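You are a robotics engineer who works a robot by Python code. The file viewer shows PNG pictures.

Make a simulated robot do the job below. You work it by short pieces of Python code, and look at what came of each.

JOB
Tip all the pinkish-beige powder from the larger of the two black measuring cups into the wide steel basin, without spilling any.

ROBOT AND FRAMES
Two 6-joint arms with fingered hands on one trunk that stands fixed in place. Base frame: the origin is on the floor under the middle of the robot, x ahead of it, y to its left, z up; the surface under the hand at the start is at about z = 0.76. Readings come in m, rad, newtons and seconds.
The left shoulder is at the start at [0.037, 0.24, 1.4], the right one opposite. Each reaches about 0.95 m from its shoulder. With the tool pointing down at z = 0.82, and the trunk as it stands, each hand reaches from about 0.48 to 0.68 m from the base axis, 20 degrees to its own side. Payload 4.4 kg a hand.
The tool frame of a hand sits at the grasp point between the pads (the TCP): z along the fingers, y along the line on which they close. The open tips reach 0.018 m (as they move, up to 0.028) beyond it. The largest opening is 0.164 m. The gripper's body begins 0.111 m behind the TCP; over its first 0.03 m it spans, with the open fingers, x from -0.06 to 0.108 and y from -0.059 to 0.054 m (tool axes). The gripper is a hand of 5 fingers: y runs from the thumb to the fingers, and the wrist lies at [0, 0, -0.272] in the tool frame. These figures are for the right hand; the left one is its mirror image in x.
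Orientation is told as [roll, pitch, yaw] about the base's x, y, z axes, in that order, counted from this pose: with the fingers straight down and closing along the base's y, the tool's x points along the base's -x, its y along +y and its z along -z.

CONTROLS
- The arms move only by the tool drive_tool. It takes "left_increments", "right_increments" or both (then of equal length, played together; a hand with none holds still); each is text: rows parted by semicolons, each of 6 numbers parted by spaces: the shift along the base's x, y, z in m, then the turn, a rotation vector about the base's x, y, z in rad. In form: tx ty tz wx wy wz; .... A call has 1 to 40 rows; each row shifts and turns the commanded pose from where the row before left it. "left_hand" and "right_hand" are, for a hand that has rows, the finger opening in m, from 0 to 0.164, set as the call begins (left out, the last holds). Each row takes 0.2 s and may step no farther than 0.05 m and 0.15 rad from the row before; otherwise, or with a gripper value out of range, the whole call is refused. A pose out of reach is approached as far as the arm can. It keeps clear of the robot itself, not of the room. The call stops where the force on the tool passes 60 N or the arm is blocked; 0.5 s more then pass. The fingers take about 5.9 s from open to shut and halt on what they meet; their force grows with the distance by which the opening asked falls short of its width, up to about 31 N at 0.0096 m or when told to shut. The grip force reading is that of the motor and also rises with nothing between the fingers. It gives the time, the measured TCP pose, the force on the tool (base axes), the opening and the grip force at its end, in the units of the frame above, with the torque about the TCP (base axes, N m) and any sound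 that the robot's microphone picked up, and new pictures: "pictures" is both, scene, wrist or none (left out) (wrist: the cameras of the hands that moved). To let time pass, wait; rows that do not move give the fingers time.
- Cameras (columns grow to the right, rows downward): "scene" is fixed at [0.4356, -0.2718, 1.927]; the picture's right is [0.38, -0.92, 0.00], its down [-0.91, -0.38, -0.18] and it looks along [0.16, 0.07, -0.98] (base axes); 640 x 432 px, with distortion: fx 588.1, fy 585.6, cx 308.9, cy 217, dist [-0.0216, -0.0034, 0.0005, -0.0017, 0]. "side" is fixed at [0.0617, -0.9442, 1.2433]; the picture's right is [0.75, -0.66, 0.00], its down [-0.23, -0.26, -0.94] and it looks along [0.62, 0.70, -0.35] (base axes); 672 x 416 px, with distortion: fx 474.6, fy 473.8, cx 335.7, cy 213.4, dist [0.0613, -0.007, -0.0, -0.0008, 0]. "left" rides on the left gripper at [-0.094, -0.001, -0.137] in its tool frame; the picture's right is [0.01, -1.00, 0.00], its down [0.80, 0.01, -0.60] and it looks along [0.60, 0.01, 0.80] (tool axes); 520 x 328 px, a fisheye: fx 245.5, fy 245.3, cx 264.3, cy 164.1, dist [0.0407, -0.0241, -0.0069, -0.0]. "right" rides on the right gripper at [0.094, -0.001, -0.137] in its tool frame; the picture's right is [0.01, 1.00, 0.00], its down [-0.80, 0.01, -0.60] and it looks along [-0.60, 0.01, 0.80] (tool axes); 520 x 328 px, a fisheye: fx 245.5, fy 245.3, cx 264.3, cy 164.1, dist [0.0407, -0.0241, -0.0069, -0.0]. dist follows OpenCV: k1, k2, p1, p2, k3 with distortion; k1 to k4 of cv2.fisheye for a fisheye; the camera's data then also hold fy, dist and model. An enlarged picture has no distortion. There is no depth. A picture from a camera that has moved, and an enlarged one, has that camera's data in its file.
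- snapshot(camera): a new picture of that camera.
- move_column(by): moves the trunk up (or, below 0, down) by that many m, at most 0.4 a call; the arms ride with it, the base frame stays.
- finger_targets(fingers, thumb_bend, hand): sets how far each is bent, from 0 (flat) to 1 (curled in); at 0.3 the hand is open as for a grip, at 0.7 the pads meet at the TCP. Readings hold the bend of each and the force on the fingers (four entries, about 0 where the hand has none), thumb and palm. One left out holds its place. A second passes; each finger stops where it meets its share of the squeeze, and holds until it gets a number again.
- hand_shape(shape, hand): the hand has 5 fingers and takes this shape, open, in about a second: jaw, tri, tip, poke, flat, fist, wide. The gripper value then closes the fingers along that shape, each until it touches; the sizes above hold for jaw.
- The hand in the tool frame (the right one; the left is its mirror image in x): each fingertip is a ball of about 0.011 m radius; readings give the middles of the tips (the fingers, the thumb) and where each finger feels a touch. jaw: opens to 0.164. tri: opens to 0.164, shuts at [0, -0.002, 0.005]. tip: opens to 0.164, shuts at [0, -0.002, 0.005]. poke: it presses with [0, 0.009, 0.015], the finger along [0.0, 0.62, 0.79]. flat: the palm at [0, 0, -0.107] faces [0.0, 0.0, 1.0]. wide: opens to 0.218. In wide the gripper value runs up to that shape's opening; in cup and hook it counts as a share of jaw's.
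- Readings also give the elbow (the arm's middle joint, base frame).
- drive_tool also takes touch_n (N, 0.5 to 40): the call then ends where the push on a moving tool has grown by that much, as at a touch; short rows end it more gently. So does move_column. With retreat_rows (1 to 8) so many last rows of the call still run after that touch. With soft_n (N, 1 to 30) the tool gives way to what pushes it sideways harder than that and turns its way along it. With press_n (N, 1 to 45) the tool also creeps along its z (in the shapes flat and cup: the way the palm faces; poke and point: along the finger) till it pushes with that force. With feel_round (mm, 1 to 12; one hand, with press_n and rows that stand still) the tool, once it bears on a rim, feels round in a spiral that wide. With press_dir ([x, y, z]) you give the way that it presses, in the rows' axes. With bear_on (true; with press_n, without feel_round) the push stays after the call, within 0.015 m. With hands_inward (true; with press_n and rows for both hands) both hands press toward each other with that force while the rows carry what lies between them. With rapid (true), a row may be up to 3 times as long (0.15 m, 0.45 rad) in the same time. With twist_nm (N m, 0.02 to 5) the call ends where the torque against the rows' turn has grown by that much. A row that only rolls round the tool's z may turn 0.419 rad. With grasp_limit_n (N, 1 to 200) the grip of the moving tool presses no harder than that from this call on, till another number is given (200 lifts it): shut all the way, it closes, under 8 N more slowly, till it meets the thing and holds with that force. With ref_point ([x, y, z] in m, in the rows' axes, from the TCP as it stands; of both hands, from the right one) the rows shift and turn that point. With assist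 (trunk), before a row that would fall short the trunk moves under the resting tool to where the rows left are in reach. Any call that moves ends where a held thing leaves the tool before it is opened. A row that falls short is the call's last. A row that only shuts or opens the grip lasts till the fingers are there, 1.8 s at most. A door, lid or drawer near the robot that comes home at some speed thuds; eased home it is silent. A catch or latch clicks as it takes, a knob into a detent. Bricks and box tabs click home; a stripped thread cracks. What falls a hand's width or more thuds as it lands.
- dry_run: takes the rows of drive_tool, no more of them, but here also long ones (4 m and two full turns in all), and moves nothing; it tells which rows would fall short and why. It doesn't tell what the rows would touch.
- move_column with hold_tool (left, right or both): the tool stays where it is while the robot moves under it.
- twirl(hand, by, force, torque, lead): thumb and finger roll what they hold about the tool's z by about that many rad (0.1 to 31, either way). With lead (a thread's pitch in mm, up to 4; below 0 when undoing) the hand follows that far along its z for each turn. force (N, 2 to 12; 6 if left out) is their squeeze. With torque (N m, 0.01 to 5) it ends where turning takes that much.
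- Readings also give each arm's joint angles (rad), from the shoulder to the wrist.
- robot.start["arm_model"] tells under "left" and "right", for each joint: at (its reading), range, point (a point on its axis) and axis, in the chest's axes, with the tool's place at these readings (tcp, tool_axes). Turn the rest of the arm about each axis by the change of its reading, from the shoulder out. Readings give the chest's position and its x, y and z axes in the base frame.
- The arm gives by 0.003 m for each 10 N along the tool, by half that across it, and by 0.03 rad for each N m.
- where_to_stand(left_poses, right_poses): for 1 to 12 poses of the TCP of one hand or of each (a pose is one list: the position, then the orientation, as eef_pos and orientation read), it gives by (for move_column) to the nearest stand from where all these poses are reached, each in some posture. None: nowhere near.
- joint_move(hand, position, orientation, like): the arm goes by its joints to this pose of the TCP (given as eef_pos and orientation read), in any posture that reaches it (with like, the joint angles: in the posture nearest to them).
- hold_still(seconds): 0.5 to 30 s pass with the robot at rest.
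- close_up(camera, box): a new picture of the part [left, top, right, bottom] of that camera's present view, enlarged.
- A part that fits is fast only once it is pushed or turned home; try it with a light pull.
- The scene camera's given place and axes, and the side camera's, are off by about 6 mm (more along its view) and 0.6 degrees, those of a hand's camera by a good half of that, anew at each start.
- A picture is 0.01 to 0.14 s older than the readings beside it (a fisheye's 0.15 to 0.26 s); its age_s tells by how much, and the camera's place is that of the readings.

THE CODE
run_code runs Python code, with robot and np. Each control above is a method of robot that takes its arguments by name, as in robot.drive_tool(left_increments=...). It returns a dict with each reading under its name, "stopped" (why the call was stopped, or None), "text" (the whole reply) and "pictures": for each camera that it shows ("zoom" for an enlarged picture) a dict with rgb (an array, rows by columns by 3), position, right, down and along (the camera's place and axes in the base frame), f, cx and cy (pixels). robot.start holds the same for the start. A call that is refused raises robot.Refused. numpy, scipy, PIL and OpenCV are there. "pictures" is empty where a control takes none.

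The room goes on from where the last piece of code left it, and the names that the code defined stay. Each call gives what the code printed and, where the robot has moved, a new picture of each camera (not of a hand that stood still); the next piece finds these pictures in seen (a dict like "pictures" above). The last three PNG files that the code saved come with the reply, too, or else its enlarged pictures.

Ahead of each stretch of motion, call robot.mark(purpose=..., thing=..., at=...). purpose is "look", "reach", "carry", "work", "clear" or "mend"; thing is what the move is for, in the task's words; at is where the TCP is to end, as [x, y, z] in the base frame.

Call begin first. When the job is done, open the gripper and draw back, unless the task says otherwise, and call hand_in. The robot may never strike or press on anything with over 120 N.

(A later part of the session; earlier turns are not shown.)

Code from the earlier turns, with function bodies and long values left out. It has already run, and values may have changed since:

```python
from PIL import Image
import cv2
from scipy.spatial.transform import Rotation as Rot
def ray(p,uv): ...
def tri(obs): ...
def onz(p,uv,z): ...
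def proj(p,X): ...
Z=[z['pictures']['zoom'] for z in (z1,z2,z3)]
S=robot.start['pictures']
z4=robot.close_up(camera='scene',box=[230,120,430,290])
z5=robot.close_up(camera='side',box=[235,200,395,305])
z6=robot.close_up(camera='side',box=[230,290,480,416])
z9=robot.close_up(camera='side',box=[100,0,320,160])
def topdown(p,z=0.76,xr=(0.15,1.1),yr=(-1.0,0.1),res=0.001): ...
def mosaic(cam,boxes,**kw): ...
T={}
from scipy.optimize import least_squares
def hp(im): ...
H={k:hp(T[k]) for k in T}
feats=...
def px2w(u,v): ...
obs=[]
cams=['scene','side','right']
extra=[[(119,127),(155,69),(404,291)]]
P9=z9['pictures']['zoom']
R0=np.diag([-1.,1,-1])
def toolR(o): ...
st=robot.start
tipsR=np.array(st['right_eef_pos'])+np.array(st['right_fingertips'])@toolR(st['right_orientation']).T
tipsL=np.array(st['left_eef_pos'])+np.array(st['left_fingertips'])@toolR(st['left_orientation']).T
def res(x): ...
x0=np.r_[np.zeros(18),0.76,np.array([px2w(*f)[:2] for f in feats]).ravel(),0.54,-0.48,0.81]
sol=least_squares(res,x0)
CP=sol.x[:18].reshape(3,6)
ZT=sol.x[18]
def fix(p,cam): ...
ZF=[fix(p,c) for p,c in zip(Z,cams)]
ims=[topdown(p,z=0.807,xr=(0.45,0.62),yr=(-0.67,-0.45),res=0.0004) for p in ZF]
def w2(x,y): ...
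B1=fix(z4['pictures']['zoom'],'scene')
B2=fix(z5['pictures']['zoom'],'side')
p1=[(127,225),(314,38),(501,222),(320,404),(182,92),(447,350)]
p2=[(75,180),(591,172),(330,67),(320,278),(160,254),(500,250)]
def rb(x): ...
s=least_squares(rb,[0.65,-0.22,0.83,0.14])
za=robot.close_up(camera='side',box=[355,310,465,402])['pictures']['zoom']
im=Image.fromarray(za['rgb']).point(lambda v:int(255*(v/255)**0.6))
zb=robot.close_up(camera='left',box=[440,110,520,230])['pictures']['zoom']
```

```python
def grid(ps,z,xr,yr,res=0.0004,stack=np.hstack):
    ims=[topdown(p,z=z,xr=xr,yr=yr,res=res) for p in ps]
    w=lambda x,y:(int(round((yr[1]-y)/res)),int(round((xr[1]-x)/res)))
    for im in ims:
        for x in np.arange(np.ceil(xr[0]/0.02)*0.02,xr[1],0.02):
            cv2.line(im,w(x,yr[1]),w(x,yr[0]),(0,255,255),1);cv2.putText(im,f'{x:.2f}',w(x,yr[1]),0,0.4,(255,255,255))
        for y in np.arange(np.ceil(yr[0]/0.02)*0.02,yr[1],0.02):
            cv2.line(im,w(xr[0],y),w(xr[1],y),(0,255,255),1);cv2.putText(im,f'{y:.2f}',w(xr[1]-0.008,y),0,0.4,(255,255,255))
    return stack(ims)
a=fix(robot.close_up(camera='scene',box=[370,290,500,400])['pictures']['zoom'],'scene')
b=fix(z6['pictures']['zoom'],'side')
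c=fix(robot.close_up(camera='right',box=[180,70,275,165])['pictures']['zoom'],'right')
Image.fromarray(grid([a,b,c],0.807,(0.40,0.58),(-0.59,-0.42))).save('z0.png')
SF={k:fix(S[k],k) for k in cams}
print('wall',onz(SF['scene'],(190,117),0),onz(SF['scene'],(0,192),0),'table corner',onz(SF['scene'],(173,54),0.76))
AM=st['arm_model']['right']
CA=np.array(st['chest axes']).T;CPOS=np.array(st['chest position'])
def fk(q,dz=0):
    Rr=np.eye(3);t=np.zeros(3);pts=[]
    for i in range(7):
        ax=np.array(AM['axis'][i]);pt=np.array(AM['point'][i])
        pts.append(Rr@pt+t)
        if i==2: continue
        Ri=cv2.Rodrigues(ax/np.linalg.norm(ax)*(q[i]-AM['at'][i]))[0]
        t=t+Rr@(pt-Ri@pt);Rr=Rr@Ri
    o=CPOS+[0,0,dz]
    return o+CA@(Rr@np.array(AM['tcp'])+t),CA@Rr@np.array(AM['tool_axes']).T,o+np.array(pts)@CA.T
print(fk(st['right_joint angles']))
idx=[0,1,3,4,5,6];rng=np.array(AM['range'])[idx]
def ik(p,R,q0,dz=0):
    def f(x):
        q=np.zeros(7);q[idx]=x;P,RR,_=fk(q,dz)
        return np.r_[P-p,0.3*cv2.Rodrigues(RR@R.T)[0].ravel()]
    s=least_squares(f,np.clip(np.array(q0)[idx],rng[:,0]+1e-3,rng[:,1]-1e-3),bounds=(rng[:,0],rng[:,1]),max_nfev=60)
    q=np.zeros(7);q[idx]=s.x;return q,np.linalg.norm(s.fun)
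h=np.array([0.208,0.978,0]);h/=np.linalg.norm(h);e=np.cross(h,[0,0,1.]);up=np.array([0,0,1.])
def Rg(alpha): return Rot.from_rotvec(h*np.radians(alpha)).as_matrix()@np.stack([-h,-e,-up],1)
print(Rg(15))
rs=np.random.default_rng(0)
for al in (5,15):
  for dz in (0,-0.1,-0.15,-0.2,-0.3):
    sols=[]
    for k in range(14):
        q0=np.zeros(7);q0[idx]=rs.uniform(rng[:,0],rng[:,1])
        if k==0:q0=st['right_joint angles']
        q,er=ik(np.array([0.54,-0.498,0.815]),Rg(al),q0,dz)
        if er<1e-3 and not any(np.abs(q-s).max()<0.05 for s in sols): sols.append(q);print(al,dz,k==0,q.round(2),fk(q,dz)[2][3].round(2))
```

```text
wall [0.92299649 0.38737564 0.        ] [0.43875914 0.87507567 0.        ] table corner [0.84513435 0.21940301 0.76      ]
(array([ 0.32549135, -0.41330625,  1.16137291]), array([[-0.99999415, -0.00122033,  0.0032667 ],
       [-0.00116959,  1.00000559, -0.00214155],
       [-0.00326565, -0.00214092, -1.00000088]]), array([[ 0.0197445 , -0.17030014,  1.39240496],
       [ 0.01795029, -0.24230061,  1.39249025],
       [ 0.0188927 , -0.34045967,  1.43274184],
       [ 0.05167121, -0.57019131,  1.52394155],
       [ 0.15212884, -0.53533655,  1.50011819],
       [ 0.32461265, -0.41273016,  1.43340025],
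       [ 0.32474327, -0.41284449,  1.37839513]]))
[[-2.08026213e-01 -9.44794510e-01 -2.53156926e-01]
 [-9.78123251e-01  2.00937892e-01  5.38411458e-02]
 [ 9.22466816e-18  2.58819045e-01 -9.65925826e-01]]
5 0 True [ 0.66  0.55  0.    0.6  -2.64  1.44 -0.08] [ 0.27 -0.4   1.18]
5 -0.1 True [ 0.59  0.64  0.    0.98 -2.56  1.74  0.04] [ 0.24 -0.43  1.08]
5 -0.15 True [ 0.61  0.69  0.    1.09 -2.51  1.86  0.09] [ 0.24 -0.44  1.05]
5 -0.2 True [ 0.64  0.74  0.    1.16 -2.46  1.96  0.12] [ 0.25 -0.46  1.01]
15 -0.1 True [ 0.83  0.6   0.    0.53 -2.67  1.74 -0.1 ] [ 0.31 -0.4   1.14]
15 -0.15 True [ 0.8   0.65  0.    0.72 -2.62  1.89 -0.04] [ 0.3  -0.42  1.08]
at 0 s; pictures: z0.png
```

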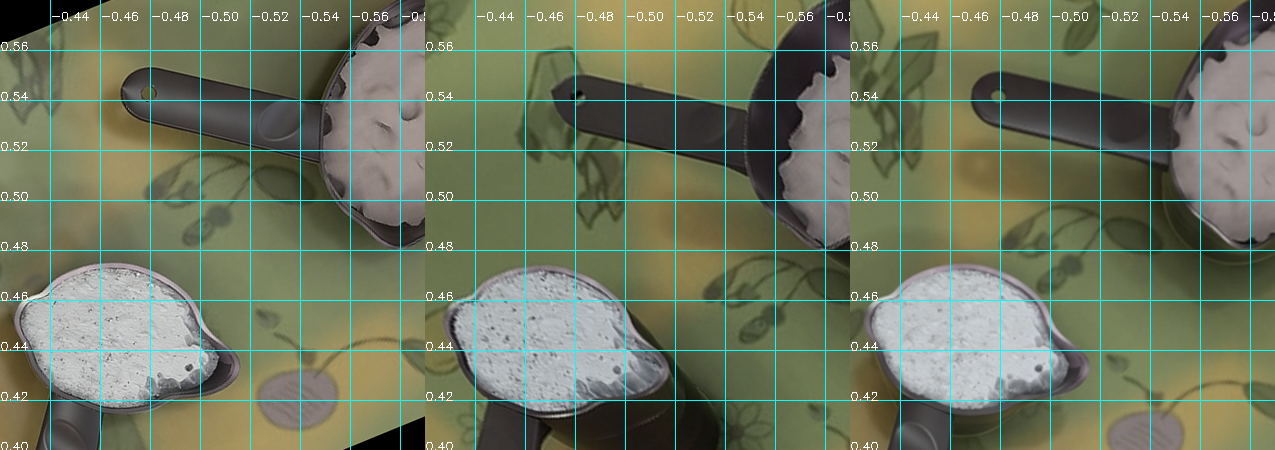

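```python
HB=np.array([0.5268,-0.549,0.8045])   # handle root, mid thickness
CUP=np.array([0.535,-0.595,0.808]); LIP=np.array([0.481,-0.578,0.8065]); BAS=np.array([0.650,-0.212,0.8315])
AL=13
RG=Rg(AL); G=HB+0.052*h-RG@np.array([0,-0.0015,0.009])
print('G',G)
def Rcup(psi,tau): return Rot.from_rotvec(up*np.radians(psi)).as_matrix()@Rot.from_rotvec(-h*np.radians(tau)).as_matrix()
def pose_lip(psi,tau,lip):
    Rc=Rcup(psi,tau);return lip+Rc@(G-LIP),Rc@RG
for dz in (-0.1,):
  qg,_=ik(G,RG,st['right_joint angles'],dz);print(qg.round(2))
  for psi in (-30,0,20,45,70,90):
    q=qg;print('psi',psi)
    for f in (0.33,0.66,1):
        p,R=pose_lip(psi*f,0,LIP+(BAS-LIP)*f*[1,1,0]+[0,0,0.1]);q,er=ik(p,R,q,dz)
    for tau in range(0,141,10):
        p,R=pose_lip(psi,tau,BAS+[0,0,0.04+max(0,tau-100)*0.002]);q,er=ik(p,R,q,dz)
        if tau%20==0: print('  ',tau,q.round(2),round(er,3),fk(q,dz)[2][3].round(2),fk(q,dz)[2][5].round(2))
```

```text
G [ 0.53816805 -0.49825471  0.81360676]
[ 0.76  0.61  0.    0.67 -2.64  1.76 -0.06]
psi -30
   0 [ 1.29  0.2   0.    0.18 -2.71  1.47  0.79] 0.06 [ 0.39 -0.23  1.23] [ 0.71 -0.21  1.16]
   20 [ 1.38  0.15  0.    0.03 -2.86  1.28  0.82] 0.03 [ 0.39 -0.2   1.26] [ 0.7  -0.18  1.17]
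   40 [ 1.38  0.16  0.    0.03 -2.86  1.15  0.78] 0.114 [ 0.39 -0.2   1.26] [ 0.7  -0.18  1.16]
   60 [ 1.34  0.17  0.    0.03 -2.86  0.95  0.68] 0.203 [ 0.39 -0.21  1.25] [ 0.7  -0.19  1.15]
   80 [ 1.17 -0.28  0.    0.03 -1.28 -1.22 -1.23] 0.046 [ 0.32 -0.08  1.16] [0.57 0.06 0.99]
   100 [ 1.01 -0.32  0.    0.03 -1.76 -1.34 -0.97] 0.015 [ 0.3  -0.08  1.12] [0.51 0.06 0.91]
   120 [ 0.85 -0.32  0.    0.18 -2.13 -1.47 -0.92] 0.011 [ 0.27 -0.09  1.08] [0.49 0.04 0.87]
   140 [ 0.79 -0.27  0.    0.18 -2.42 -1.61 -0.86] 0.043 [ 0.27 -0.11  1.06] [0.48 0.   0.84]
psi 0
   0 [ 1.31  0.12  0.    0.18 -2.82  1.54  0.36] 0.05 [ 0.38 -0.19  1.23] [ 0.7  -0.15  1.16]
   20 [ 1.39  0.1   0.    0.03 -2.86  1.3   0.36] 0.026 [ 0.39 -0.18  1.26] [ 0.7  -0.14  1.16]
   40 [ 1.37  0.1   0.    0.03 -2.86  1.1   0.33] 0.105 [ 0.39 -0.18  1.25] [ 0.7  -0.14  1.15]
   60 [ 1.31  0.09  0.    0.03 -2.86  0.81  0.26] 0.182 [ 0.38 -0.19  1.23] [ 0.69 -0.15  1.11]
   80 [ 1.01 -0.31  0.    0.03 -1.72 -0.97 -1.11] 0.147 [ 0.3  -0.08  1.12] [0.52 0.05 0.91]
   100 [ 0.8  -0.27  0.    0.03 -2.37 -1.19 -0.61] 0.106 [ 0.27 -0.11  1.06] [ 0.45 -0.    0.81]
   120 [ 0.74 -0.24  0.    0.03 -2.62 -1.43 -0.46] 0.069 [ 0.26 -0.13  1.05] [ 0.44 -0.03  0.79]
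   140 [ 0.73 -0.19  0.    0.03 -2.78 -1.64 -0.4 ] 0.025 [ 0.26 -0.14  1.05] [ 0.44 -0.06  0.78]
psi 20
   0 [ 1.34  0.07  0.    0.12 -2.86  1.56  0.05] 0.034 [ 0.38 -0.18  1.24] [ 0.7  -0.12  1.15]
   20 [ 1.39  0.07  0.    0.03 -2.86  1.33  0.03] 0.042 [ 0.38 -0.17  1.25] [ 0.69 -0.12  1.16]
   40 [ 1.37  0.07  0.    0.03 -2.86  1.12  0.02] 0.118 [ 0.38 -0.17  1.25] [ 0.69 -0.12  1.15]
   60 [ 1.31  0.06  0.    0.03 -2.86  0.81 -0.01] 0.191 [ 0.38 -0.17  1.22] [ 0.68 -0.13  1.1 ]
   80 [ 0.77 -0.13  0.    0.03 -2.79 -0.8  -0.28] 0.203 [ 0.28 -0.16  1.06] [ 0.48 -0.1   0.8 ]
   100 [ 0.68 -0.15  0.    0.03 -2.86 -1.16 -0.22] 0.148 [ 0.26 -0.16  1.03] [ 0.43 -0.1   0.76]
   120 [ 0.68 -0.16  0.    0.03 -2.86 -1.43 -0.19] 0.112 [ 0.25 -0.16  1.03] [ 0.42 -0.09  0.76]
   140 [ 0.7  -0.16  0.    0.03 -2.86 -1.65 -0.13] 0.081 [ 0.26 -0.16  1.04] [ 0.43 -0.09  0.77]
psi 45
   0 [ 1.38  0.05  0.    0.03 -2.86  1.56 -0.37] 0.034 [ 0.38 -0.16  1.25] [ 0.69 -0.11  1.15]
   20 [ 1.38  0.07  0.    0.03 -2.84  1.4  -0.41] 0.069 [ 0.38 -0.17  1.25] [ 0.69 -0.12  1.15]
   40 [ 1.33  0.16  0.    0.03 -2.6   1.23 -0.61] 0.137 [ 0.39 -0.2   1.24] [ 0.7  -0.19  1.14]
   60 [ 1.16  0.3   0.    0.03 -1.99  1.08 -1.21] 0.188 [ 0.38 -0.27  1.19] [ 0.67 -0.31  1.05]
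   80 [ 0.82  0.3   0.    0.03 -1.05  1.15 -2.15] 0.186 [ 0.32 -0.31  1.09] [ 0.54 -0.38  0.86]
   100 [ 0.66  0.21  0.    0.03 -0.6   1.36 -2.58] 0.139 [ 0.27 -0.29  1.04] [ 0.46 -0.34  0.77]
   120 [ 0.63  0.16  0.    0.03 -0.41  1.58 -2.71] 0.1 [ 0.26 -0.27  1.03] [ 0.44 -0.31  0.75]
   140 [ 0.64  0.11  0.    0.03 -0.27  1.78 -2.76] 0.056 [ 0.26 -0.25  1.03] [ 0.44 -0.28  0.75]
psi 70
   0 [ 0.99  0.09  0.    0.81 -2.86  1.95 -0.75] 0.078 [ 0.34 -0.22  1.12] [ 0.66 -0.15  1.15]
   20 [ 0.71  0.08  0.    1.37 -2.86  1.95 -0.75] 0.013 [ 0.28 -0.24  1.04] [ 0.58 -0.18  1.16]
   40 [ 0.51  0.2   0.    1.62 -2.55  1.76 -0.71] 0.0 [ 0.23 -0.29  1.01] [ 0.52 -0.25  1.14]
   60 [ 0.32  0.35  0.    1.69 -2.16  1.41 -0.78] 0.0 [ 0.17 -0.36  0.99] [ 0.48 -0.32  1.09]
   80 [ 0.18  0.43  0.    1.6  -1.72  1.1  -1.1 ] 0.0 [ 0.12 -0.39  0.98] [ 0.44 -0.38  1.02]
   100 [ 0.14  0.41  0.    1.36 -1.18  1.06 -1.62] 0.0 [ 0.1  -0.38  0.97] [ 0.42 -0.41  0.92]
   120 [ 0.18  0.36  0.    1.12 -0.78  1.23 -1.97] 0.0 [ 0.12 -0.36  0.97] [ 0.42 -0.41  0.86]
   140 [ 0.32  0.28  0.    0.78 -0.5   1.54 -2.19] 0.0 [ 0.16 -0.33  0.98] [ 0.44 -0.38  0.81]
psi 90
   0 [ 0.81  0.13  0.    1.14 -2.86  2.01 -1.12] 0.092 [ 0.31 -0.25  1.07] [ 0.62 -0.19  1.15]
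   20 [ 0.65  0.1   0.    1.45 -2.86  2.01 -1.1 ] 0.005 [ 0.27 -0.25  1.03] [ 0.56 -0.19  1.16]
   40 [ 0.55  0.3   0.    1.52 -2.35  1.83 -1.04] 0.0 [ 0.24 -0.33  1.02] [ 0.54 -0.29  1.14]
   60 [ 0.44  0.46  0.    1.45 -1.89  1.58 -1.15] 0.0 [ 0.2  -0.39  1.02] [ 0.52 -0.37  1.09]
   80 [ 0.38  0.52  0.    1.24 -1.48  1.45 -1.44] 0.0 [ 0.18 -0.41  1.02] [ 0.51 -0.44  1.02]
   100 [ 0.43  0.49  0.    0.85 -1.14  1.56 -1.8 ] 0.0 [ 0.2  -0.39  1.02] [ 0.5  -0.47  0.92]
   120 [ 0.61  0.44  0.    0.34 -0.89  1.84 -2.06] 0.0 [ 0.26 -0.37  1.05] [ 0.5  -0.47  0.86]
   140 [ 0.65  0.37  0.    0.18 -0.64  2.01 -2.09] 0.023 [ 0.27 -0.34  1.05] [ 0.49 -0.44  0.83]
at 0 s; pictures: none, as the robot has not moved
```

```python
def ik2(p,R,q0,dz):
    q0=np.array(q0,float);q0[3]=max(q0[3],0.7)
    return ik(p,R,q0,dz)
for dz in (-0.13,):
  qg,_=ik2(G,RG,st['right_joint angles'],dz);print(qg.round(2))
  for lift in (0.03,0.06,0.1): print('lift',lift,*[np.round(v,3) for v in ik2(G+[0,0,lift],RG,qg,dz)])
  for psi in (0,30,50,70):
    q=qg;print('psi',psi)
    for f in (0.33,0.66):
        p,R=pose_lip(psi*f,0,LIP+(BAS-[0.04,0,0]-LIP)*f*[1,1,0]+[0,0,0.1]);q,er=ik2(p,R,q,dz);print('   c',q.round(2),round(er,3))
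    for tau in range(0,141,10):
        p,R=pose_lip(psi,tau,BAS+[-0.04+0.04*min(1,tau/60),0,0.04+max(0,tau-100)*0.002+max(0,30-tau)*0.001]);q,er=ik2(p,R,q,dz)
        if tau%20==0: print('  ',tau,q.round(2),round(er,3),fk(q,dz)[2][3].round(2),fk(q,dz)[2][5].round(2))
```

```text
[ 0.75  0.64  0.    0.77 -2.61  1.85 -0.03]
lift 0.03 [ 7.500e-01  6.650e-01  0.000e+00  8.480e-01 -2.583e+00  1.923e+00
 -2.000e-03] 0.0
lift 0.06 [ 0.761  0.691  0.     0.907 -2.558  1.991  0.021] 0.0
lift 0.1 [ 0.838  0.715  0.     0.833 -2.558  2.007 -0.01 ] 0.018
psi 0
   c [ 0.98  0.5   0.    0.75 -2.68  2.01  0.13] 0.024
   c [ 1.07  0.3   0.    0.73 -2.76  2.01  0.3 ] 0.004
   0 [ 1.38  0.13  0.    0.18 -2.8   1.69  0.37] 0.013 [ 0.39 -0.19  1.23] [ 0.71 -0.15  1.18]
   20 [ 1.    0.12  0.    0.95 -2.86  1.8   0.45] 0.037 [ 0.35 -0.23  1.1 ] [ 0.66 -0.16  1.18]
   40 [ 0.74  0.14  0.    1.38 -2.86  1.67  0.39] 0.084 [ 0.29 -0.26  1.02] [ 0.59 -0.2   1.16]
   60 [ 0.49  0.15  0.    1.66 -2.86  1.35  0.25] 0.12 [ 0.22 -0.28  0.97] [ 0.51 -0.23  1.11]
   80 [-0.12 -0.4   0.    1.74 -2.86  0.21 -0.62] 0.125 [ 0.02 -0.1   0.94] [ 0.34 -0.13  0.92]
   100 [ 0.07 -0.4   0.    1.52 -1.73 -0.24 -1.8 ] 0.014 [ 0.07 -0.1   0.94] [ 0.4  -0.08  0.92]
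   120 [ 0.09 -0.38  0.    1.33 -2.86 -0.54 -0.68] 0.005 [ 0.08 -0.11  0.94] [ 0.39 -0.06  0.86]
   140 [ 0.4  -0.25  0.    0.76 -2.86 -1.21 -0.54] 0.03 [ 0.17 -0.14  0.96] [ 0.45 -0.05  0.8 ]
psi 30
   c [ 0.98  0.47  0.    0.73 -2.73  2.01 -0.04] 0.04
   c [ 1.09  0.24  0.    0.68 -2.86  2.01 -0.03] 0.033
   0 [ 1.46  0.06  0.    0.03 -2.86  1.69 -0.1 ] 0.018 [ 0.39 -0.16  1.25] [ 0.7  -0.1   1.17]
   20 [ 0.85  0.08  0.    1.25 -2.86  1.94 -0.03] 0.03 [ 0.31 -0.23  1.05] [ 0.61 -0.16  1.18]
   40 [ 0.59  0.08  0.    1.63 -2.86  1.72 -0.08] 0.03 [ 0.25 -0.25  0.98] [ 0.53 -0.19  1.15]
   60 [ 0.33  0.04  0.    1.84 -2.86  1.36 -0.18] 0.024 [ 0.17 -0.25  0.94] [ 0.45 -0.21  1.09]
   80 [ 0.07 -0.12  0.    1.93 -2.86  0.88 -0.4 ] 0.0 [ 0.07 -0.2   0.91] [ 0.38 -0.2   1.02]
   100 [-0.08 -0.11  0.    1.78 -2.15  0.41 -1.09] 0.0 [ 0.02 -0.2   0.91] [ 0.35 -0.21  0.92]
   120 [-0.07 -0.09  0.    1.59 -0.84  0.48 -2.35] 0.0 [ 0.03 -0.21  0.91] [ 0.35 -0.21  0.86]
   140 [ 0.06 -0.07  0.    1.28 -0.35  0.91 -2.8 ] 0.0 [ 0.07 -0.22  0.91] [ 0.38 -0.2   0.81]
psi 50
   c [ 0.98  0.46  0.    0.73 -2.76  2.01 -0.15] 0.051
   c [ 1.08  0.24  0.    0.68 -2.86  2.01 -0.25] 0.056
   0 [ 1.15  0.07  0.    0.66 -2.86  2.01 -0.36] 0.056 [ 0.37 -0.19  1.14] [ 0.68 -0.12  1.17]
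   20 [ 0.76  0.07  0.    1.4  -2.86  2.01 -0.36] 0.022 [ 0.29 -0.23  1.03] [ 0.58 -0.16  1.17]
   40 [ 0.53  0.08  0.    1.72 -2.79  1.79 -0.38] 0.0 [ 0.23 -0.25  0.97] [ 0.5  -0.2   1.14]
   60 [ 0.31  0.17  0.    1.87 -2.56  1.41 -0.42] 0.0 [ 0.16 -0.29  0.94] [ 0.45 -0.26  1.09]
   80 [ 0.09  0.22  0.    1.88 -2.26  0.96 -0.65] 0.0 [ 0.08 -0.32  0.92] [ 0.4  -0.3   1.02]
   100 [-0.02  0.22  0.    1.71 -1.59  0.66 -1.32] 0.0 [ 0.04 -0.32  0.92] [ 0.37 -0.32  0.92]
   120 [-0.01  0.18  0.    1.52 -0.87  0.76 -2.01] 0.0 [ 0.05 -0.31  0.91] [ 0.37 -0.32  0.86]
   140 [ 0.1   0.13  0.    1.23 -0.46  1.1  -2.39] 0.0 [ 0.09 -0.29  0.92] [ 0.4  -0.3   0.81]
psi 70
   c [ 0.97  0.44  0.    0.74 -2.79  2.01 -0.26] 0.062
   c [ 1.04  0.24  0.    0.73 -2.86  2.01 -0.48] 0.081
   0 [ 1.1   0.08  0.    0.71 -2.86  2.01 -0.72] 0.093 [ 0.36 -0.2   1.13] [ 0.68 -0.13  1.16]
   20 [ 0.68  0.07  0.    1.5  -2.86  2.01 -0.72] 0.029 [ 0.27 -0.24  1.  ] [ 0.56 -0.18  1.15]
   40 [ 0.52  0.21  0.    1.71 -2.52  1.84 -0.65] 0.0 [ 0.23 -0.3   0.98] [ 0.51 -0.25  1.14]
   60 [ 0.35  0.38  0.    1.74 -2.14  1.46 -0.71] 0.0 [ 0.18 -0.36  0.97] [ 0.48 -0.32  1.09]
   80 [ 0.19  0.46  0.    1.67 -1.72  1.11 -1.01] 0.0 [ 0.12 -0.4   0.96] [ 0.44 -0.38  1.02]
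   100 [ 0.13  0.43  0.    1.45 -1.2   1.03 -1.53] 0.0 [ 0.1  -0.39  0.95] [ 0.42 -0.41  0.92]
   120 [ 0.15  0.38  0.    1.24 -0.78  1.17 -1.89] 0.0 [ 0.11 -0.37  0.94] [ 0.42 -0.41  0.86]
   140 [ 0.26  0.29  0.    0.96 -0.5   1.44 -2.12] 0.0 [ 0.14 -0.34  0.94] [ 0.44 -0.38  0.81]
at 0 s; pictures: none, as the robot has not moved
```

```python
print('powder',tri(list(zip(ZF,[(365,243),(350,230),(188,268)]))),tri(list(zip(ZF,[(334,251),(321,224),(206,253)]))))
AL=8
RG=Rg(AL); G=HB+0.052*h-RG@np.array([0,-0.0015,0.009])
from scipy.interpolate import PchipInterpolator as PC
# t, psi, tau, lip xyz
KEY=np.array([[0,0,0,*LIP],[1,0,0,LIP[0],LIP[1],0.86],[2,12,2,0.505,-0.50,0.905],[3,32,5,0.56,-0.37,0.915],[4,48,12,0.615,-0.265,0.905],[5,52,35,0.65,-0.215,0.875],[6,52,60,0.66,-0.205,0.86],[7,52,90,0.655,-0.207,0.875],[8,52,110,0.645,-0.215,0.905],[9,52,130,0.64,-0.22,0.955],[10,52,145,0.64,-0.22,1.01]])
F=PC(KEY[:,0],KEY[:,1:])
for dz in (0,-0.06):
    q=st['right_joint angles'];print(dz)
    for t in np.arange(0,10.01,0.5):
        k=F(t);p,R=pose_lip(k[0],k[1],k[2:]);q,er=ik2(p,R,q,dz)
        print('  ',t,k[1].round(),p.round(3),q.round(2),round(er,3),fk(q,dz)[2][3].round(2),fk(q,dz)[2][5].round(2))
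```

```text
powder (array([ 0.537 , -0.5859,  0.7948]), [0.0012, 0.0015, 0.0004]) (array([ 0.53  , -0.5764,  0.7943]), [0.0005, 0.0005, 0.0009])
0
   0.0 0.0 [ 0.537 -0.498  0.814] [ 0.77  0.54  0.    0.39 -2.67  1.4  -0.14] 0.0 [ 0.29 -0.39  1.21] [ 0.57 -0.51  1.08]
   0.5 0.0 [ 0.537 -0.498  0.841] [ 0.69  0.57  0.    0.61 -2.64  1.54 -0.08] 0.0 [ 0.27 -0.4   1.19] [ 0.57 -0.51  1.11]
   1.0 0.0 [ 0.537 -0.498  0.867] [ 0.66  0.59  0.    0.74 -2.62  1.63 -0.04] 0.0 [ 0.27 -0.41  1.19] [ 0.57 -0.51  1.14]
   1.5 1.0 [ 0.539 -0.467  0.894] [ 0.61  0.57  0.    0.95 -2.62  1.75 -0.01] 0.0 [ 0.25 -0.41  1.17] [ 0.57 -0.47  1.16]
   2.0 2.0 [ 0.543 -0.41   0.913] [ 0.58  0.49  0.    1.15 -2.68  1.85 -0.03] 0.0 [ 0.25 -0.39  1.15] [ 0.57 -0.41  1.18]
   2.5 3.0 [ 0.552 -0.342  0.921] [ 0.58  0.37  0.    1.25 -2.78  1.91 -0.11] 0.0 [ 0.25 -0.35  1.14] [ 0.57 -0.34  1.19]
   3.0 5.0 [ 0.565 -0.273  0.925] [ 0.61  0.25  0.    1.28 -2.86  1.92 -0.23] 0.007 [ 0.26 -0.3   1.13] [ 0.58 -0.28  1.2 ]
   3.5 8.0 [ 0.577 -0.215  0.924] [ 0.64  0.18  0.    1.26 -2.86  1.88 -0.35] 0.022 [ 0.26 -0.28  1.13] [ 0.58 -0.24  1.2 ]
   4.0 12.0 [ 0.591 -0.171  0.92 ] [ 0.65  0.12  0.    1.24 -2.86  1.8  -0.45] 0.027 [ 0.27 -0.26  1.13] [ 0.59 -0.21  1.19]
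   4.5 22.0 [ 0.605 -0.143  0.912] [ 0.57  0.07  0.    1.32 -2.86  1.66 -0.5 ] 0.015 [ 0.24 -0.25  1.11] [ 0.56 -0.2   1.18]
   5.0 35.0 [ 0.613 -0.128  0.903] [ 0.43  0.05  0.    1.45 -2.82  1.46 -0.55] 0.0 [ 0.2  -0.25  1.08] [ 0.52 -0.21  1.15]
   5.5 47.0 [ 0.615 -0.126  0.898] [ 0.31  0.08  0.    1.51 -2.66  1.24 -0.63] 0.0 [ 0.16 -0.26  1.07] [ 0.48 -0.24  1.11]
   6.0 60.0 [ 0.612 -0.128  0.897] [ 0.19  0.11  0.    1.51 -2.42  0.99 -0.79] 0.0 [ 0.12 -0.28  1.05] [ 0.45 -0.27  1.06]
   6.5 75.0 [ 0.603 -0.135  0.904] [ 0.09  0.15  0.    1.46 -1.98  0.76 -1.16] 0.0 [ 0.08 -0.3   1.05] [ 0.41 -0.3   1.01]
   7.0 90.0 [ 0.592 -0.143  0.914] [ 0.06  0.17  0.    1.31 -1.38  0.72 -1.72] 0.0 [ 0.07 -0.3   1.05] [ 0.39 -0.32  0.95]
   7.5 100.0 [ 0.581 -0.151  0.924] [ 0.07  0.18  0.    1.17 -0.99  0.83 -2.07] 0.0 [ 0.08 -0.3   1.05] [ 0.37 -0.33  0.91]
   8.0 110.0 [ 0.572 -0.159  0.939] [ 0.1   0.18  0.    1.03 -0.75  0.99 -2.29] 0.0 [ 0.09 -0.3   1.05] [ 0.37 -0.33  0.88]
   8.5 120.0 [ 0.564 -0.166  0.958] [ 0.17  0.17  0.    0.83 -0.57  1.21 -2.45] 0.0 [ 0.11 -0.3   1.05] [ 0.37 -0.33  0.85]
   9.0 130.0 [ 0.559 -0.171  0.98 ] [ 0.27  0.16  0.    0.62 -0.45  1.44 -2.55] 0.0 [ 0.15 -0.29  1.06] [ 0.38 -0.32  0.84]
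   9.5 138.0 [ 0.557 -0.173  1.002] [ 0.4   0.14  0.    0.37 -0.36  1.66 -2.62] 0.0 [ 0.19 -0.28  1.08] [ 0.4  -0.31  0.83]
   10.0 145.0 [ 0.555 -0.174  1.026] [ 0.52  0.13  0.    0.18 -0.29  1.83 -2.65] 0.003 [ 0.23 -0.27  1.1 ] [ 0.41 -0.29  0.83]
-0.06
   0.0 0.0 [ 0.537 -0.498  0.814] [ 0.66  0.6   0.    0.76 -2.62  1.65 -0.03] 0.0 [ 0.26 -0.41  1.13] [ 0.57 -0.51  1.08]
   0.5 0.0 [ 0.537 -0.498  0.841] [ 0.64  0.62  0.    0.86 -2.59  1.73 -0.  ] 0.0 [ 0.26 -0.42  1.13] [ 0.57 -0.51  1.11]
   1.0 0.0 [ 0.537 -0.498  0.867] [ 0.64  0.65  0.    0.93 -2.57  1.8   0.02] 0.0 [ 0.26 -0.43  1.13] [ 0.57 -0.51  1.14]
   1.5 1.0 [ 0.539 -0.467  0.894] [ 0.62  0.63  0.    1.09 -2.57  1.89  0.04] 0.0 [ 0.25 -0.42  1.13] [ 0.57 -0.47  1.16]
   2.0 2.0 [ 0.543 -0.41   0.913] [ 0.61  0.54  0.    1.26 -2.61  1.99  0.02] 0.0 [ 0.25 -0.4   1.11] [ 0.57 -0.41  1.18]
   2.5 3.0 [ 0.552 -0.342  0.921] [ 0.62  0.42  0.    1.33 -2.71  2.01 -0.08] 0.012 [ 0.26 -0.36  1.09] [ 0.58 -0.34  1.19]
   3.0 5.0 [ 0.565 -0.273  0.925] [ 0.66  0.27  0.    1.34 -2.84  2.01 -0.21] 0.017 [ 0.27 -0.31  1.08] [ 0.58 -0.27  1.19]
   3.5 8.0 [ 0.577 -0.215  0.924] [ 0.68  0.19  0.    1.36 -2.86  2.01 -0.32] 0.015 [ 0.28 -0.28  1.08] [ 0.58 -0.23  1.19]
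   4.0 12.0 [ 0.591 -0.171  0.92 ] [ 0.69  0.13  0.    1.36 -2.86  1.95 -0.4 ] 0.019 [ 0.28 -0.26  1.08] [ 0.58 -0.2   1.19]
   4.5 22.0 [ 0.605 -0.143  0.912] [ 0.62  0.08  0.    1.44 -2.86  1.81 -0.45] 0.009 [ 0.26 -0.25  1.06] [ 0.56 -0.19  1.18]
   5.0 35.0 [ 0.613 -0.128  0.903] [ 0.48  0.07  0.    1.57 -2.8   1.61 -0.49] 0.0 [ 0.21 -0.25  1.03] [ 0.52 -0.21  1.15]
   5.5 47.0 [ 0.615 -0.126  0.898] [ 0.35  0.1   0.    1.64 -2.66  1.39 -0.54] 0.0 [ 0.17 -0.27  1.01] [ 0.48 -0.24  1.11]
   6.0 60.0 [ 0.612 -0.128  0.897] [ 0.21  0.14  0.    1.67 -2.46  1.13 -0.66] 0.0 [ 0.13 -0.29  1.  ] [ 0.45 -0.27  1.06]
   6.5 75.0 [ 0.603 -0.135  0.904] [ 0.09  0.18  0.    1.64 -2.11  0.85 -0.94] 0.0 [ 0.08 -0.3   0.99] [ 0.41 -0.3   1.01]
   7.0 90.0 [ 0.592 -0.143  0.914] [ 0.03  0.19  0.    1.53 -1.58  0.71 -1.43] 0.0 [ 0.06 -0.31  0.99] [ 0.39 -0.32  0.95]
   7.5 100.0 [ 0.581 -0.151  0.924] [ 0.01  0.2   0.    1.43 -1.16  0.74 -1.82] 0.0 [ 0.05 -0.31  0.99] [ 0.37 -0.33  0.91]
   8.0 110.0 [ 0.572 -0.159  0.939] [ 0.02  0.19  0.    1.32 -0.86  0.86 -2.09] 0.0 [ 0.06 -0.31  0.99] [ 0.37 -0.33  0.88]
   8.5 120.0 [ 0.564 -0.166  0.958] [ 0.06  0.18  0.    1.18 -0.64  1.03 -2.28] 0.0 [ 0.07 -0.31  0.99] [ 0.37 -0.33  0.85]
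   9.0 130.0 [ 0.559 -0.171  0.98 ] [ 0.12  0.16  0.    1.06 -0.49  1.19 -2.4 ] 0.0 [ 0.09 -0.3   0.99] [ 0.38 -0.32  0.84]
   9.5 138.0 [ 0.557 -0.173  1.002] [ 0.18  0.14  0.    0.96 -0.4   1.33 -2.46] 0.0 [ 0.11 -0.29  0.99] [ 0.4  -0.31  0.83]
   10.0 145.0 [ 0.555 -0.174  1.026] [ 0.23  0.13  0.    0.9  -0.33  1.43 -2.5 ] 0.0 [ 0.13 -0.28  1.  ] [ 0.41 -0.29  0.83]
at 0 s; pictures: none, as the robot has not moved
```

```python
def rows_from(poses,cur):
    out=[];p0,R0_=cur
    for p,R in poses:
        out.append(np.r_[p-p0,Rot.from_matrix(R@R0_.T).as_rotvec()]);p0,R0_=p,R
    return np.array(out)
def txt(rows): return '; '.join(' '.join(f'{v:.5f}' for v in r) for r in rows)
def sm(t): return t*t*(3-2*t)
def slerp(Ra,Rb,s): return Rot.from_rotvec(s*Rot.from_matrix(Rb@Ra.T).as_rotvec()).as_matrix()@Ra
cur=(np.array(st['right_eef_pos']),toolR(st['right_orientation']))
PRE=G+[0,0,0.045]
ctrl=PRE+[-0.02,0,0.17]
N=20
poses=[]
for i in range(1,N+1):
    s=sm(i/N);poses.append(((1-s)**2*cur[0]+2*s*(1-s)*ctrl+s*s*PRE,slerp(cur[1],RG,s)))
rows=rows_from(poses,cur);print(np.linalg.norm(rows[:,:3],axis=1).max(),np.linalg.norm(rows[:,3:],axis=1).max())
q=st['right_joint angles']
for p,R in poses[1::2]:
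    q,er=ik2(p,R,q,0);print(p.round(3),q.round(2),round(er,3))
print(robot.dry_run(right_increments=txt(rows_from(poses+[(G,RG)],cur)))['text'])
```

```text
0.028526224645102002 0.10224801629723393
[ 0.344 -0.421  1.15 ] [-0.35  2.33  0.    2.15 -1.05  0.88  1.95] 0.0
[ 0.37  -0.432  1.13 ] [-0.55  2.53  0.    2.02 -0.78  0.7   1.61] 0.0
[ 0.405 -0.448  1.1  ] [-0.68  2.57  0.    1.91 -0.61  0.62  1.25] 0.022
[ 0.443 -0.464  1.062] [-0.81  2.57  0.    1.81 -0.44  0.55  0.85] 0.055
[ 0.476 -0.478  1.018] [-0.92  2.57  0.    1.75 -0.25  0.48  0.43] 0.092
[ 0.503 -0.488  0.973] [-1.01  2.57  0.    1.7  -0.06  0.43  0.03] 0.13
[ 0.521 -0.494  0.93 ] [-1.08  2.57  0.    1.68  0.11  0.38 -0.35] 0.165
[ 0.531 -0.497  0.894] [-1.13  2.57  0.    1.68  0.25  0.36 -0.65] 0.193
[ 0.536 -0.498  0.868] [-1.15  2.57  0.    1.69  0.32  0.33 -0.83] 0.211
[ 0.537 -0.498  0.859] [-1.15  2.57  0.    1.7   0.32  0.32 -0.87] 0.218
every row is in reach
right fingertips at the last pose, as now bent (base frame): [[0.432, -0.522, 0.822], [0.438, -0.494, 0.822], [0.443, -0.466, 0.822], [0.449, -0.438, 0.822], [0.624, -0.519, 0.8]]
at 0 s; pictures: scene, side
```

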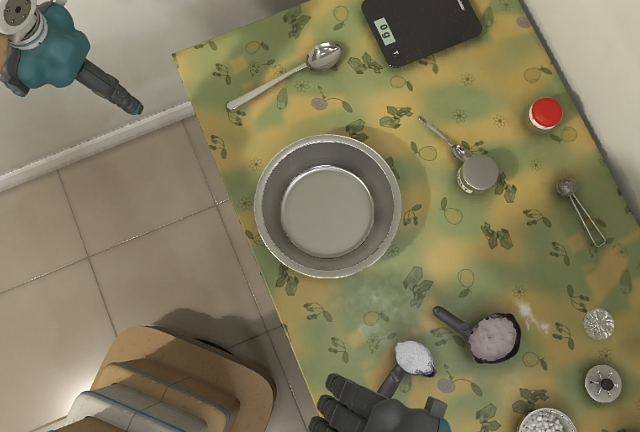

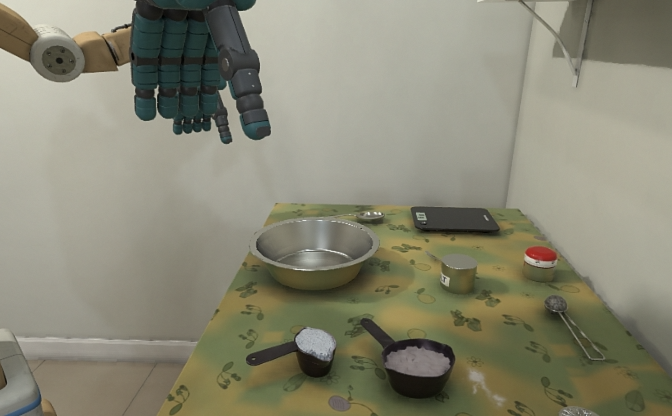

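```python
q0=np.array(st['right_joint angles']);OFF=cur[0]-fk(q0)[0]
qpre,er=ik2(PRE-OFF,RG,[0.7,0.57,0,0.7,-2.6,1.6,0],0);print(qpre.round(2),er)
q=qpre
print('low branch along bezier (backwards)')
for p,R in (poses[::-1]+[cur])[::2]:
    q,er=ik2(p-OFF,R,q,0);print(p.round(3),q.round(2),round(er,3))
print('joint interp')
for s in np.linspace(0,1,11):
    P,R,pts=fk(q0+(qpre-q0)*s);print((P+OFF).round(3),Rot.from_matrix(R@R0).as_euler('xyz').round(2),pts[5].round(3))
```

```text
[ 0.62  0.59  0.    0.79 -2.61  1.64 -0.02] 2.1468767786026178e-06
low branch along bezier (backwards)
[ 0.537 -0.498  0.859] [ 0.62  0.59  0.    0.79 -2.61  1.64 -0.02] 0.0
[ 0.536 -0.498  0.868] [ 0.61  0.6   0.    0.84 -2.6   1.67  0.03] 0.0
[ 0.531 -0.497  0.894] [ 0.57  0.63  0.    0.97 -2.55  1.75  0.18] 0.0
[ 0.521 -0.494  0.93 ] [ 0.52  0.68  0.    1.14 -2.48  1.84  0.4 ] 0.0
[ 0.503 -0.488  0.973] [ 0.46  0.75  0.    1.34 -2.37  1.93  0.68] 0.0
[ 0.476 -0.478  1.018] [ 0.4   0.85  0.    1.55 -2.22  2.    1.02] 0.0
[ 0.443 -0.464  1.062] [ 0.33  0.98  0.    1.76 -2.03  2.01  1.39] 0.002
[ 0.405 -0.448  1.1  ] [ 0.27  1.14  0.    1.95 -1.84  1.97  1.74] 0.0
[ 0.37  -0.432  1.13 ] [ 0.19  1.35  0.    2.1  -1.64  1.84  2.03] 0.0
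[ 0.344 -0.421  1.15 ] [ 0.09  1.61  0.    2.2  -1.48  1.62  2.19] 0.0
[ 0.334 -0.416  1.157] [-0.01  1.82  0.    2.24 -1.37  1.41  2.22] 0.0
joint interp
[ 0.334 -0.416  1.157] [-0. -0.  0.] [ 0.325 -0.413  1.433]
[ 0.398 -0.459  1.168] [-0.03 -0.15  0.13] [ 0.348 -0.454  1.441]
[ 0.449 -0.506  1.174] [-0.09 -0.25  0.24] [ 0.369 -0.497  1.44 ]
[ 0.486 -0.553  1.169] [-0.16 -0.3   0.35] [ 0.388 -0.537  1.429]
[ 0.513 -0.594  1.149] [-0.22 -0.31  0.45] [ 0.407 -0.571  1.406]
[ 0.531 -0.622  1.115] [-0.26 -0.27  0.54] [ 0.428 -0.597  1.373]
[ 0.542 -0.635  1.069] [-0.25 -0.2   0.65] [ 0.452 -0.61   1.331]
[ 0.549 -0.628  1.014] [-0.2  -0.12  0.77] [ 0.479 -0.609  1.282]
[ 0.551 -0.601  0.957] [-0.12 -0.05  0.93] [ 0.508 -0.591  1.231]
[ 0.547 -0.557  0.904] [-0.   -0.01  1.13] [ 0.538 -0.555  1.18 ]
[ 0.537 -0.498  0.859] [ 0.14 -0.    1.36] [ 0.566 -0.503  1.132]
at 0 s; pictures: none, as the robot has not moved
```

```python
poses=[]
for i in range(1,N+1):
    s=sm(i/N);poses.append(((1-s)**2*cur[0]+2*s*(1-s)*ctrl+s*s*PRE,Rot.from_rotvec([0,-0.12*4*s*(1-s),0]).as_matrix()@slerp(cur[1],RG,s)))
rows=rows_from(poses,cur)
d=robot.dry_run(right_increments=txt(rows_from(poses+[(G,RG)],cur)))['text'];print(d)
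def show(r):
    print('stopped',r['stopped'],'clock',r['clock'])
    for k in r:
        if k.startswith('right_') or k=='chest position': print(k,r[k])
if d.startswith('every row'):
    robot.mark(purpose='reach',thing='larger black measuring cup',at=G.tolist())
    r=robot.drive_tool(right_increments=txt(rows),right_hand=0.048);show(r);cur=poses[-1]
```

```text
every row is in reach
right fingertips at the last pose, as now bent (base frame): [[0.432, -0.522, 0.822], [0.438, -0.494, 0.822], [0.443, -0.466, 0.822], [0.449, -0.438, 0.823], [0.624, -0.519, 0.799]]
stopped None clock 4.5
right_eef_pos [0.5347, -0.501, 0.8583]
right_orientation [0.14, -0.007, 1.359]
right_contact_force [0.4, 0.4, 0.6]
right_ft_torque [0.02, 0.02, -0.01]
right_gripper_width 0.0479
right_finger_force 0.0
right_shape jaw
right_bend [0.59, 0.58]
right_finger forces [0.1, 0.0, 0.0, 0.0, 0.1, 0.0]
right_fingertips [[0.0434, 0.0354, 0.0059], [0.0135, 0.0349, 0.0069], [-0.0143, 0.0352, 0.0059], [-0.0431, 0.0358, 0.0058], [0.0003, -0.038, 0.0033]]
right_joint angles [0.602, 0.604, 0.0, 0.826, -2.594, 1.649, -0.019]
right_elbow [0.2472, -0.4181, 1.1782]
chest position [0.0107, -0.0022, 1.391]
at 4 s; pictures: scene, right, side
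```

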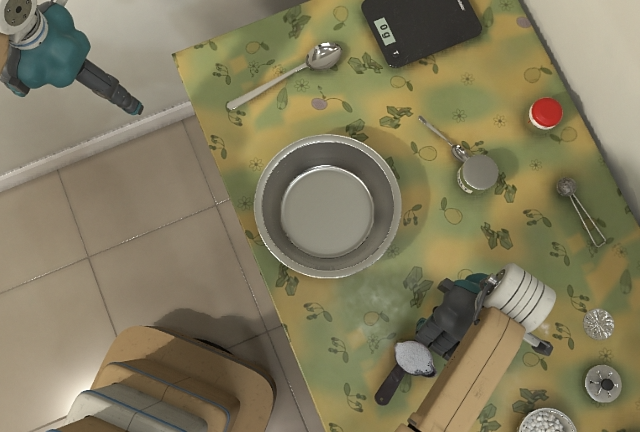

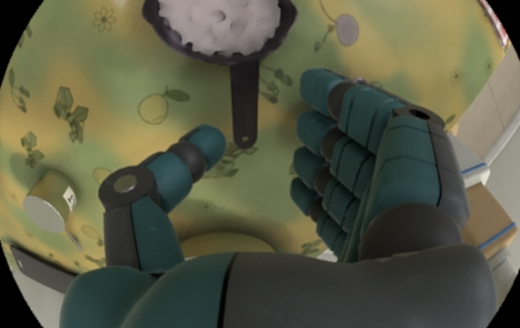

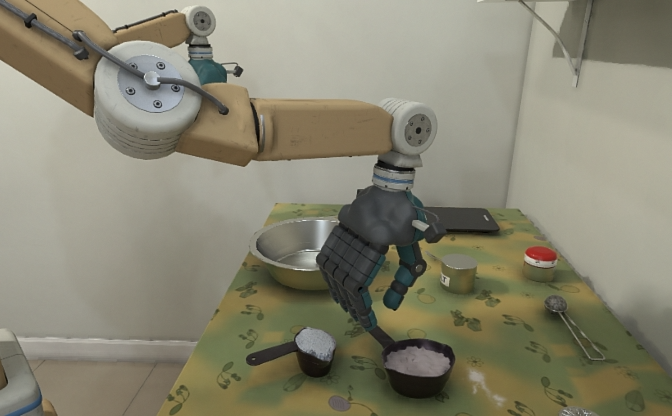

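```python
w=robot.close_up(camera='right',box=[170,30,330,170]);print(w.get('right_eef_pos'),PRE)
W=w['pictures']['zoom']
sd=fix(robot.close_up(camera='side',box=[320,265,450,375])['pictures']['zoom'],'side')
def tipsW(r): return np.array(r['right_eef_pos'])+np.array(r['right_fingertips'])@toolR(r['right_orientation']).T
def draw(p,pts,name,sc=2,rad=None,g=0.7):
    im=cv2.resize((255*(p['rgb']/255.)**g).astype('u1'),None,fx=sc,fy=sc,interpolation=cv2.INTER_CUBIC)
    for i,(X,uv) in enumerate(zip(pts,proj(p,np.array(pts)) if len(pts) else [])):
        c=tuple(int(round((v+0.5)*sc-0.5)) for v in uv);cv2.circle(im,c,3,(255,0,0),-1)
        if rad is not None and rad[i]>0: cv2.circle(im,c,int(sc*p['f']*rad[i]/((X-p['position'])@p['along'])),(255,255,0),1)
    Image.fromarray(im).save(name)
hp_=[HB+s*h+sg*0.011*e for s in (0.005,0.04,0.07) for sg in (-1,1)]+[np.array([0.5427,-0.4797,0.8056])]
pts=hp_+list(tipsW(r));rad=[0]*7+[0.011]*5
draw(W,pts,'z0.png',rad=rad);draw(sd,pts,'z1.png',rad=rad)
```

```text
None [ 0.53738961 -0.49808915  0.85862117]
at 4 s; pictures: z0.png, z1.png
```

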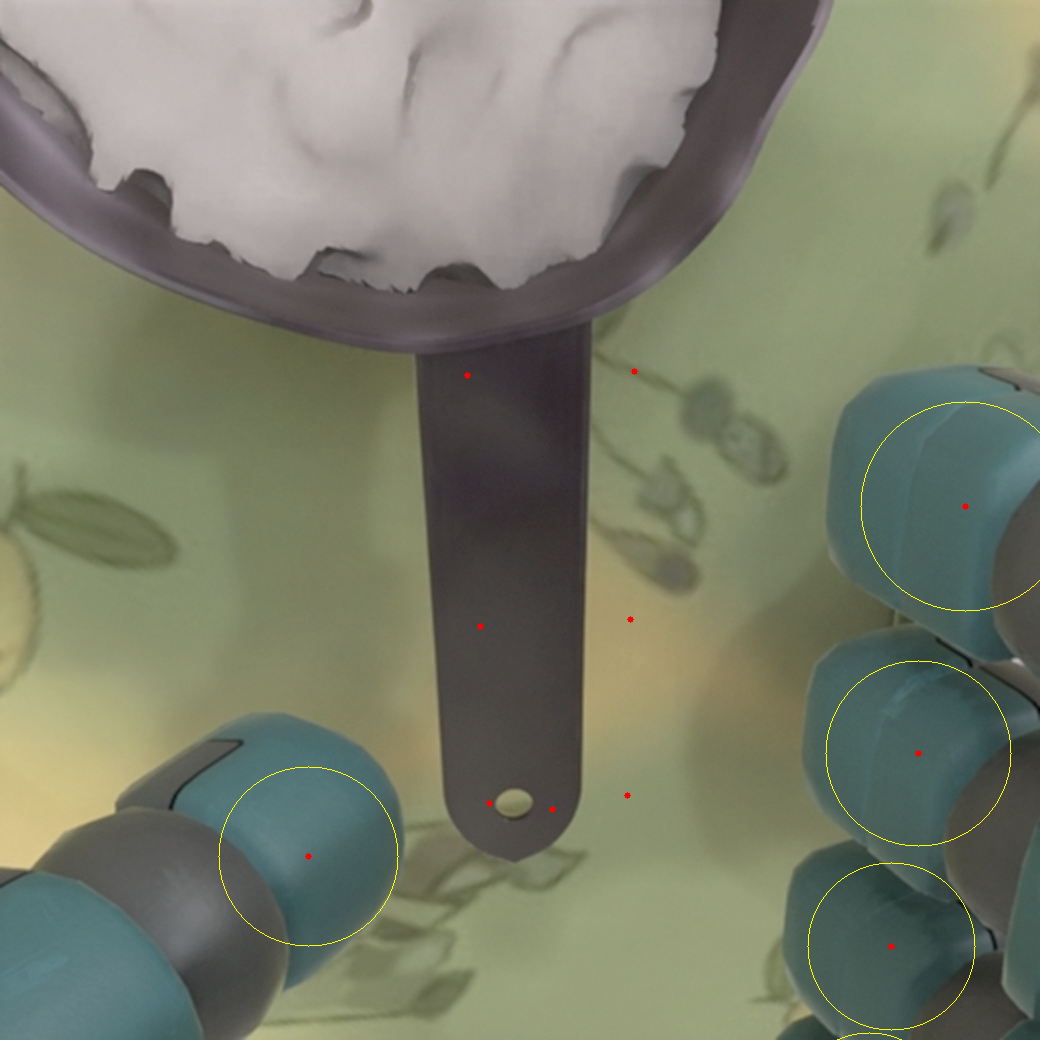

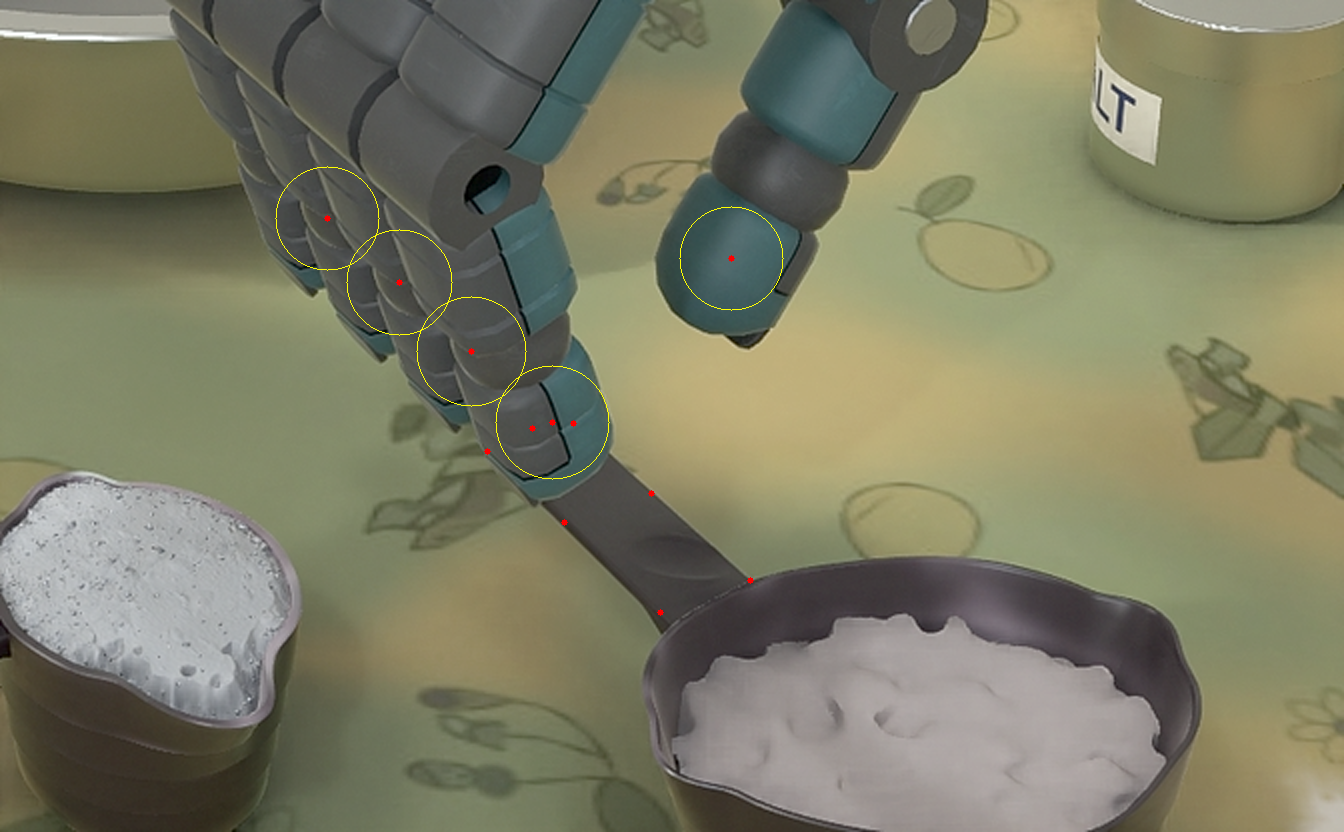

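```python
Rt=toolR(r['right_orientation']);Rt0=toolR(st['right_orientation'])
c_t=Rt0.T@(S['right']['position']-st['right_eef_pos']);print(c_t,'tcp from picture',W['position']-Rt@c_t)
W2=robot.snapshot(camera='right')['pictures']['right']
T['r2']=mosaic('right',[[20,0,200,170],[170,0,340,170],[320,0,490,130],[20,120,130,260]])
Image.fromarray(T['r2']).save('z0.png')
H['r2']=hp(T['r2'])
obs2=list(obs)
feats2=feats+[(614,478),(580,852)]
for i,(u,v) in enumerate(feats2):
    rr=20;s=20;t=H['right'][v-rr:v+rr+1,u-rr:u+rr+1]
    if i>=len(feats): obs2.append((i,'right',px2w(u,v)))
    m=cv2.matchTemplate(H['r2'][v-rr-s:v+rr+s+1,u-rr-s:u+rr+s+1],t,cv2.TM_CCOEFF_NORMED)
    _,mx,_,(a,b)=cv2.minMaxLoc(m)
    if mx>0.62 and 0<a<2*s and 0<b<2*s:
        da=0.5*(m[b,a-1]-m[b,a+1])/(m[b,a-1]-2*mx+m[b,a+1]);db=0.5*(m[b-1,a]-m[b+1,a])/(m[b-1,a]-2*mx+m[b+1,a])
        obs2.append((i,'r2',px2w(u+a+da-s,v+b+db-s)));print(i,round(mx,2),round(a+da-s,1),round(b+db-s,1))
org={**{k:S[k]['position'] for k in cams},'r2':W['position']}
def corr(cp,k):
    if k in('scene','side'): j=cams.index(k);return cp[j,:3],cp[j,3:]
    Rr=Rt0 if k=='right' else Rt
    return Rr@cp[2,:3],Rr@cp[2,3:]
hole=[('scene',Z[0],(119,127)),('side',Z[1],(155,69)),('right',Z[2],(404,291)),('r2',W,(256.5,401.5))]
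def res2(x):
    cp=x[:18].reshape(3,6);zt=x[18];pts=x[19:-3].reshape(-1,2);E=x[-3:];out=[]
    for i,k,Wp in obs2:
        dp,dr=corr(cp,k);o=org[k];d=Wp-o;d/=np.linalg.norm(d)
        out+=list(np.cross(np.r_[pts[i],zt]-o-dp,Rot.from_rotvec(dr).apply(d))/0.0005)
    for k,p,uv in hole:
        dp,dr=corr(cp,k);o,d=ray(p,uv);out+=list(np.cross(E-o-dp,Rot.from_rotvec(dr).apply(d))/0.0004)
    for j in range(3):
        s=1 if j<2 else 0.55
        out+=list(cp[j,:3]/(0.004*s))+list(cp[j,3:]/(0.006*s))
    out.append((zt-0.76)/0.004)
    return np.array(out)
sol=least_squares(res2,np.r_[np.zeros(18),0.76,np.array([px2w(*f)[:2] for f in feats2]).ravel(),0.54,-0.48,0.81],loss='soft_l1')
CP2=sol.x[:18].reshape(3,6);print(CP2.round(4),sol.x[18],sol.x[-3:],np.sqrt(np.mean(sol.fun**2)))
cov=np.linalg.inv(sol.jac.T@sol.jac);print('sd',np.sqrt(np.diag(cov))[-3:])
def fix2(p,cam,Rtool=None):
    q=dict(p)
    if cam=='right': dp,dr=Rtool@CP2[2,:3],Rtool@CP2[2,3:]
    else: dp,dr=corr(CP2,cam)
    q['position']=p['position']+dp
    for k in('right','down','along'): q[k]=Rot.from_rotvec(dr).apply(np.array(p[k]))
    return q
WF=fix2(W,'right',Rt);HOLE=sol.x[-3:]
for uv in [(416,354),(592,319),(443,790),(582,790),(514,862)]: print(onz(WF,np.array(uv)/2-0.25,HOLE[2]).round(4))
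sd=fix2(robot.close_up(camera='side',box=[320,265,450,375])['pictures']['zoom'],'side')
pts=[p+HOLE-hp_[-1] for p in hp_]+list(tipsW(r)+W['position']-Rt@c_t-r['right_eef_pos'])
draw(WF,pts,'z1.png',rad=rad);draw(sd,pts,'z2.png',rad=rad)
```

```text
[ 0.09371313 -0.00171686 -0.13822319] tcp from picture [ 0.53438144 -0.50063605  0.85812809]
0 0.97 3.3 -6.8
5 0.77 4.5 -6.1
6 0.8 3.7 -6.6
7 1.0 3.0 -8.1
9 0.97 2.7 -7.6
13 0.7 2.9 -7.5
17 0.97 3.2 -7.5
22 0.94 3.1 -7.4
23 0.9 3.4 -8.2
[[-0.0016 -0.0003 -0.0026  0.0111 -0.0012 -0.0047]
 [ 0.0032 -0.001  -0.0003 -0.0031 -0.0033  0.003 ]
 [-0.004   0.0029 -0.0005  0.0003 -0.0024  0.0003]] 0.7599680837524444 [ 0.54675241 -0.47710714  0.80599948] 0.2533298564180827
sd [0.00056493 0.00057931 0.00184682]
[ 0.5426 -0.5457  0.806 ]
[ 0.5196 -0.5446  0.806 ]
[ 0.5568 -0.4825  0.806 ]
[ 0.5357 -0.4764  0.806 ]
[ 0.5494 -0.4662  0.806 ]
at 4 s; pictures: z0.png, z1.png, z2.png
```

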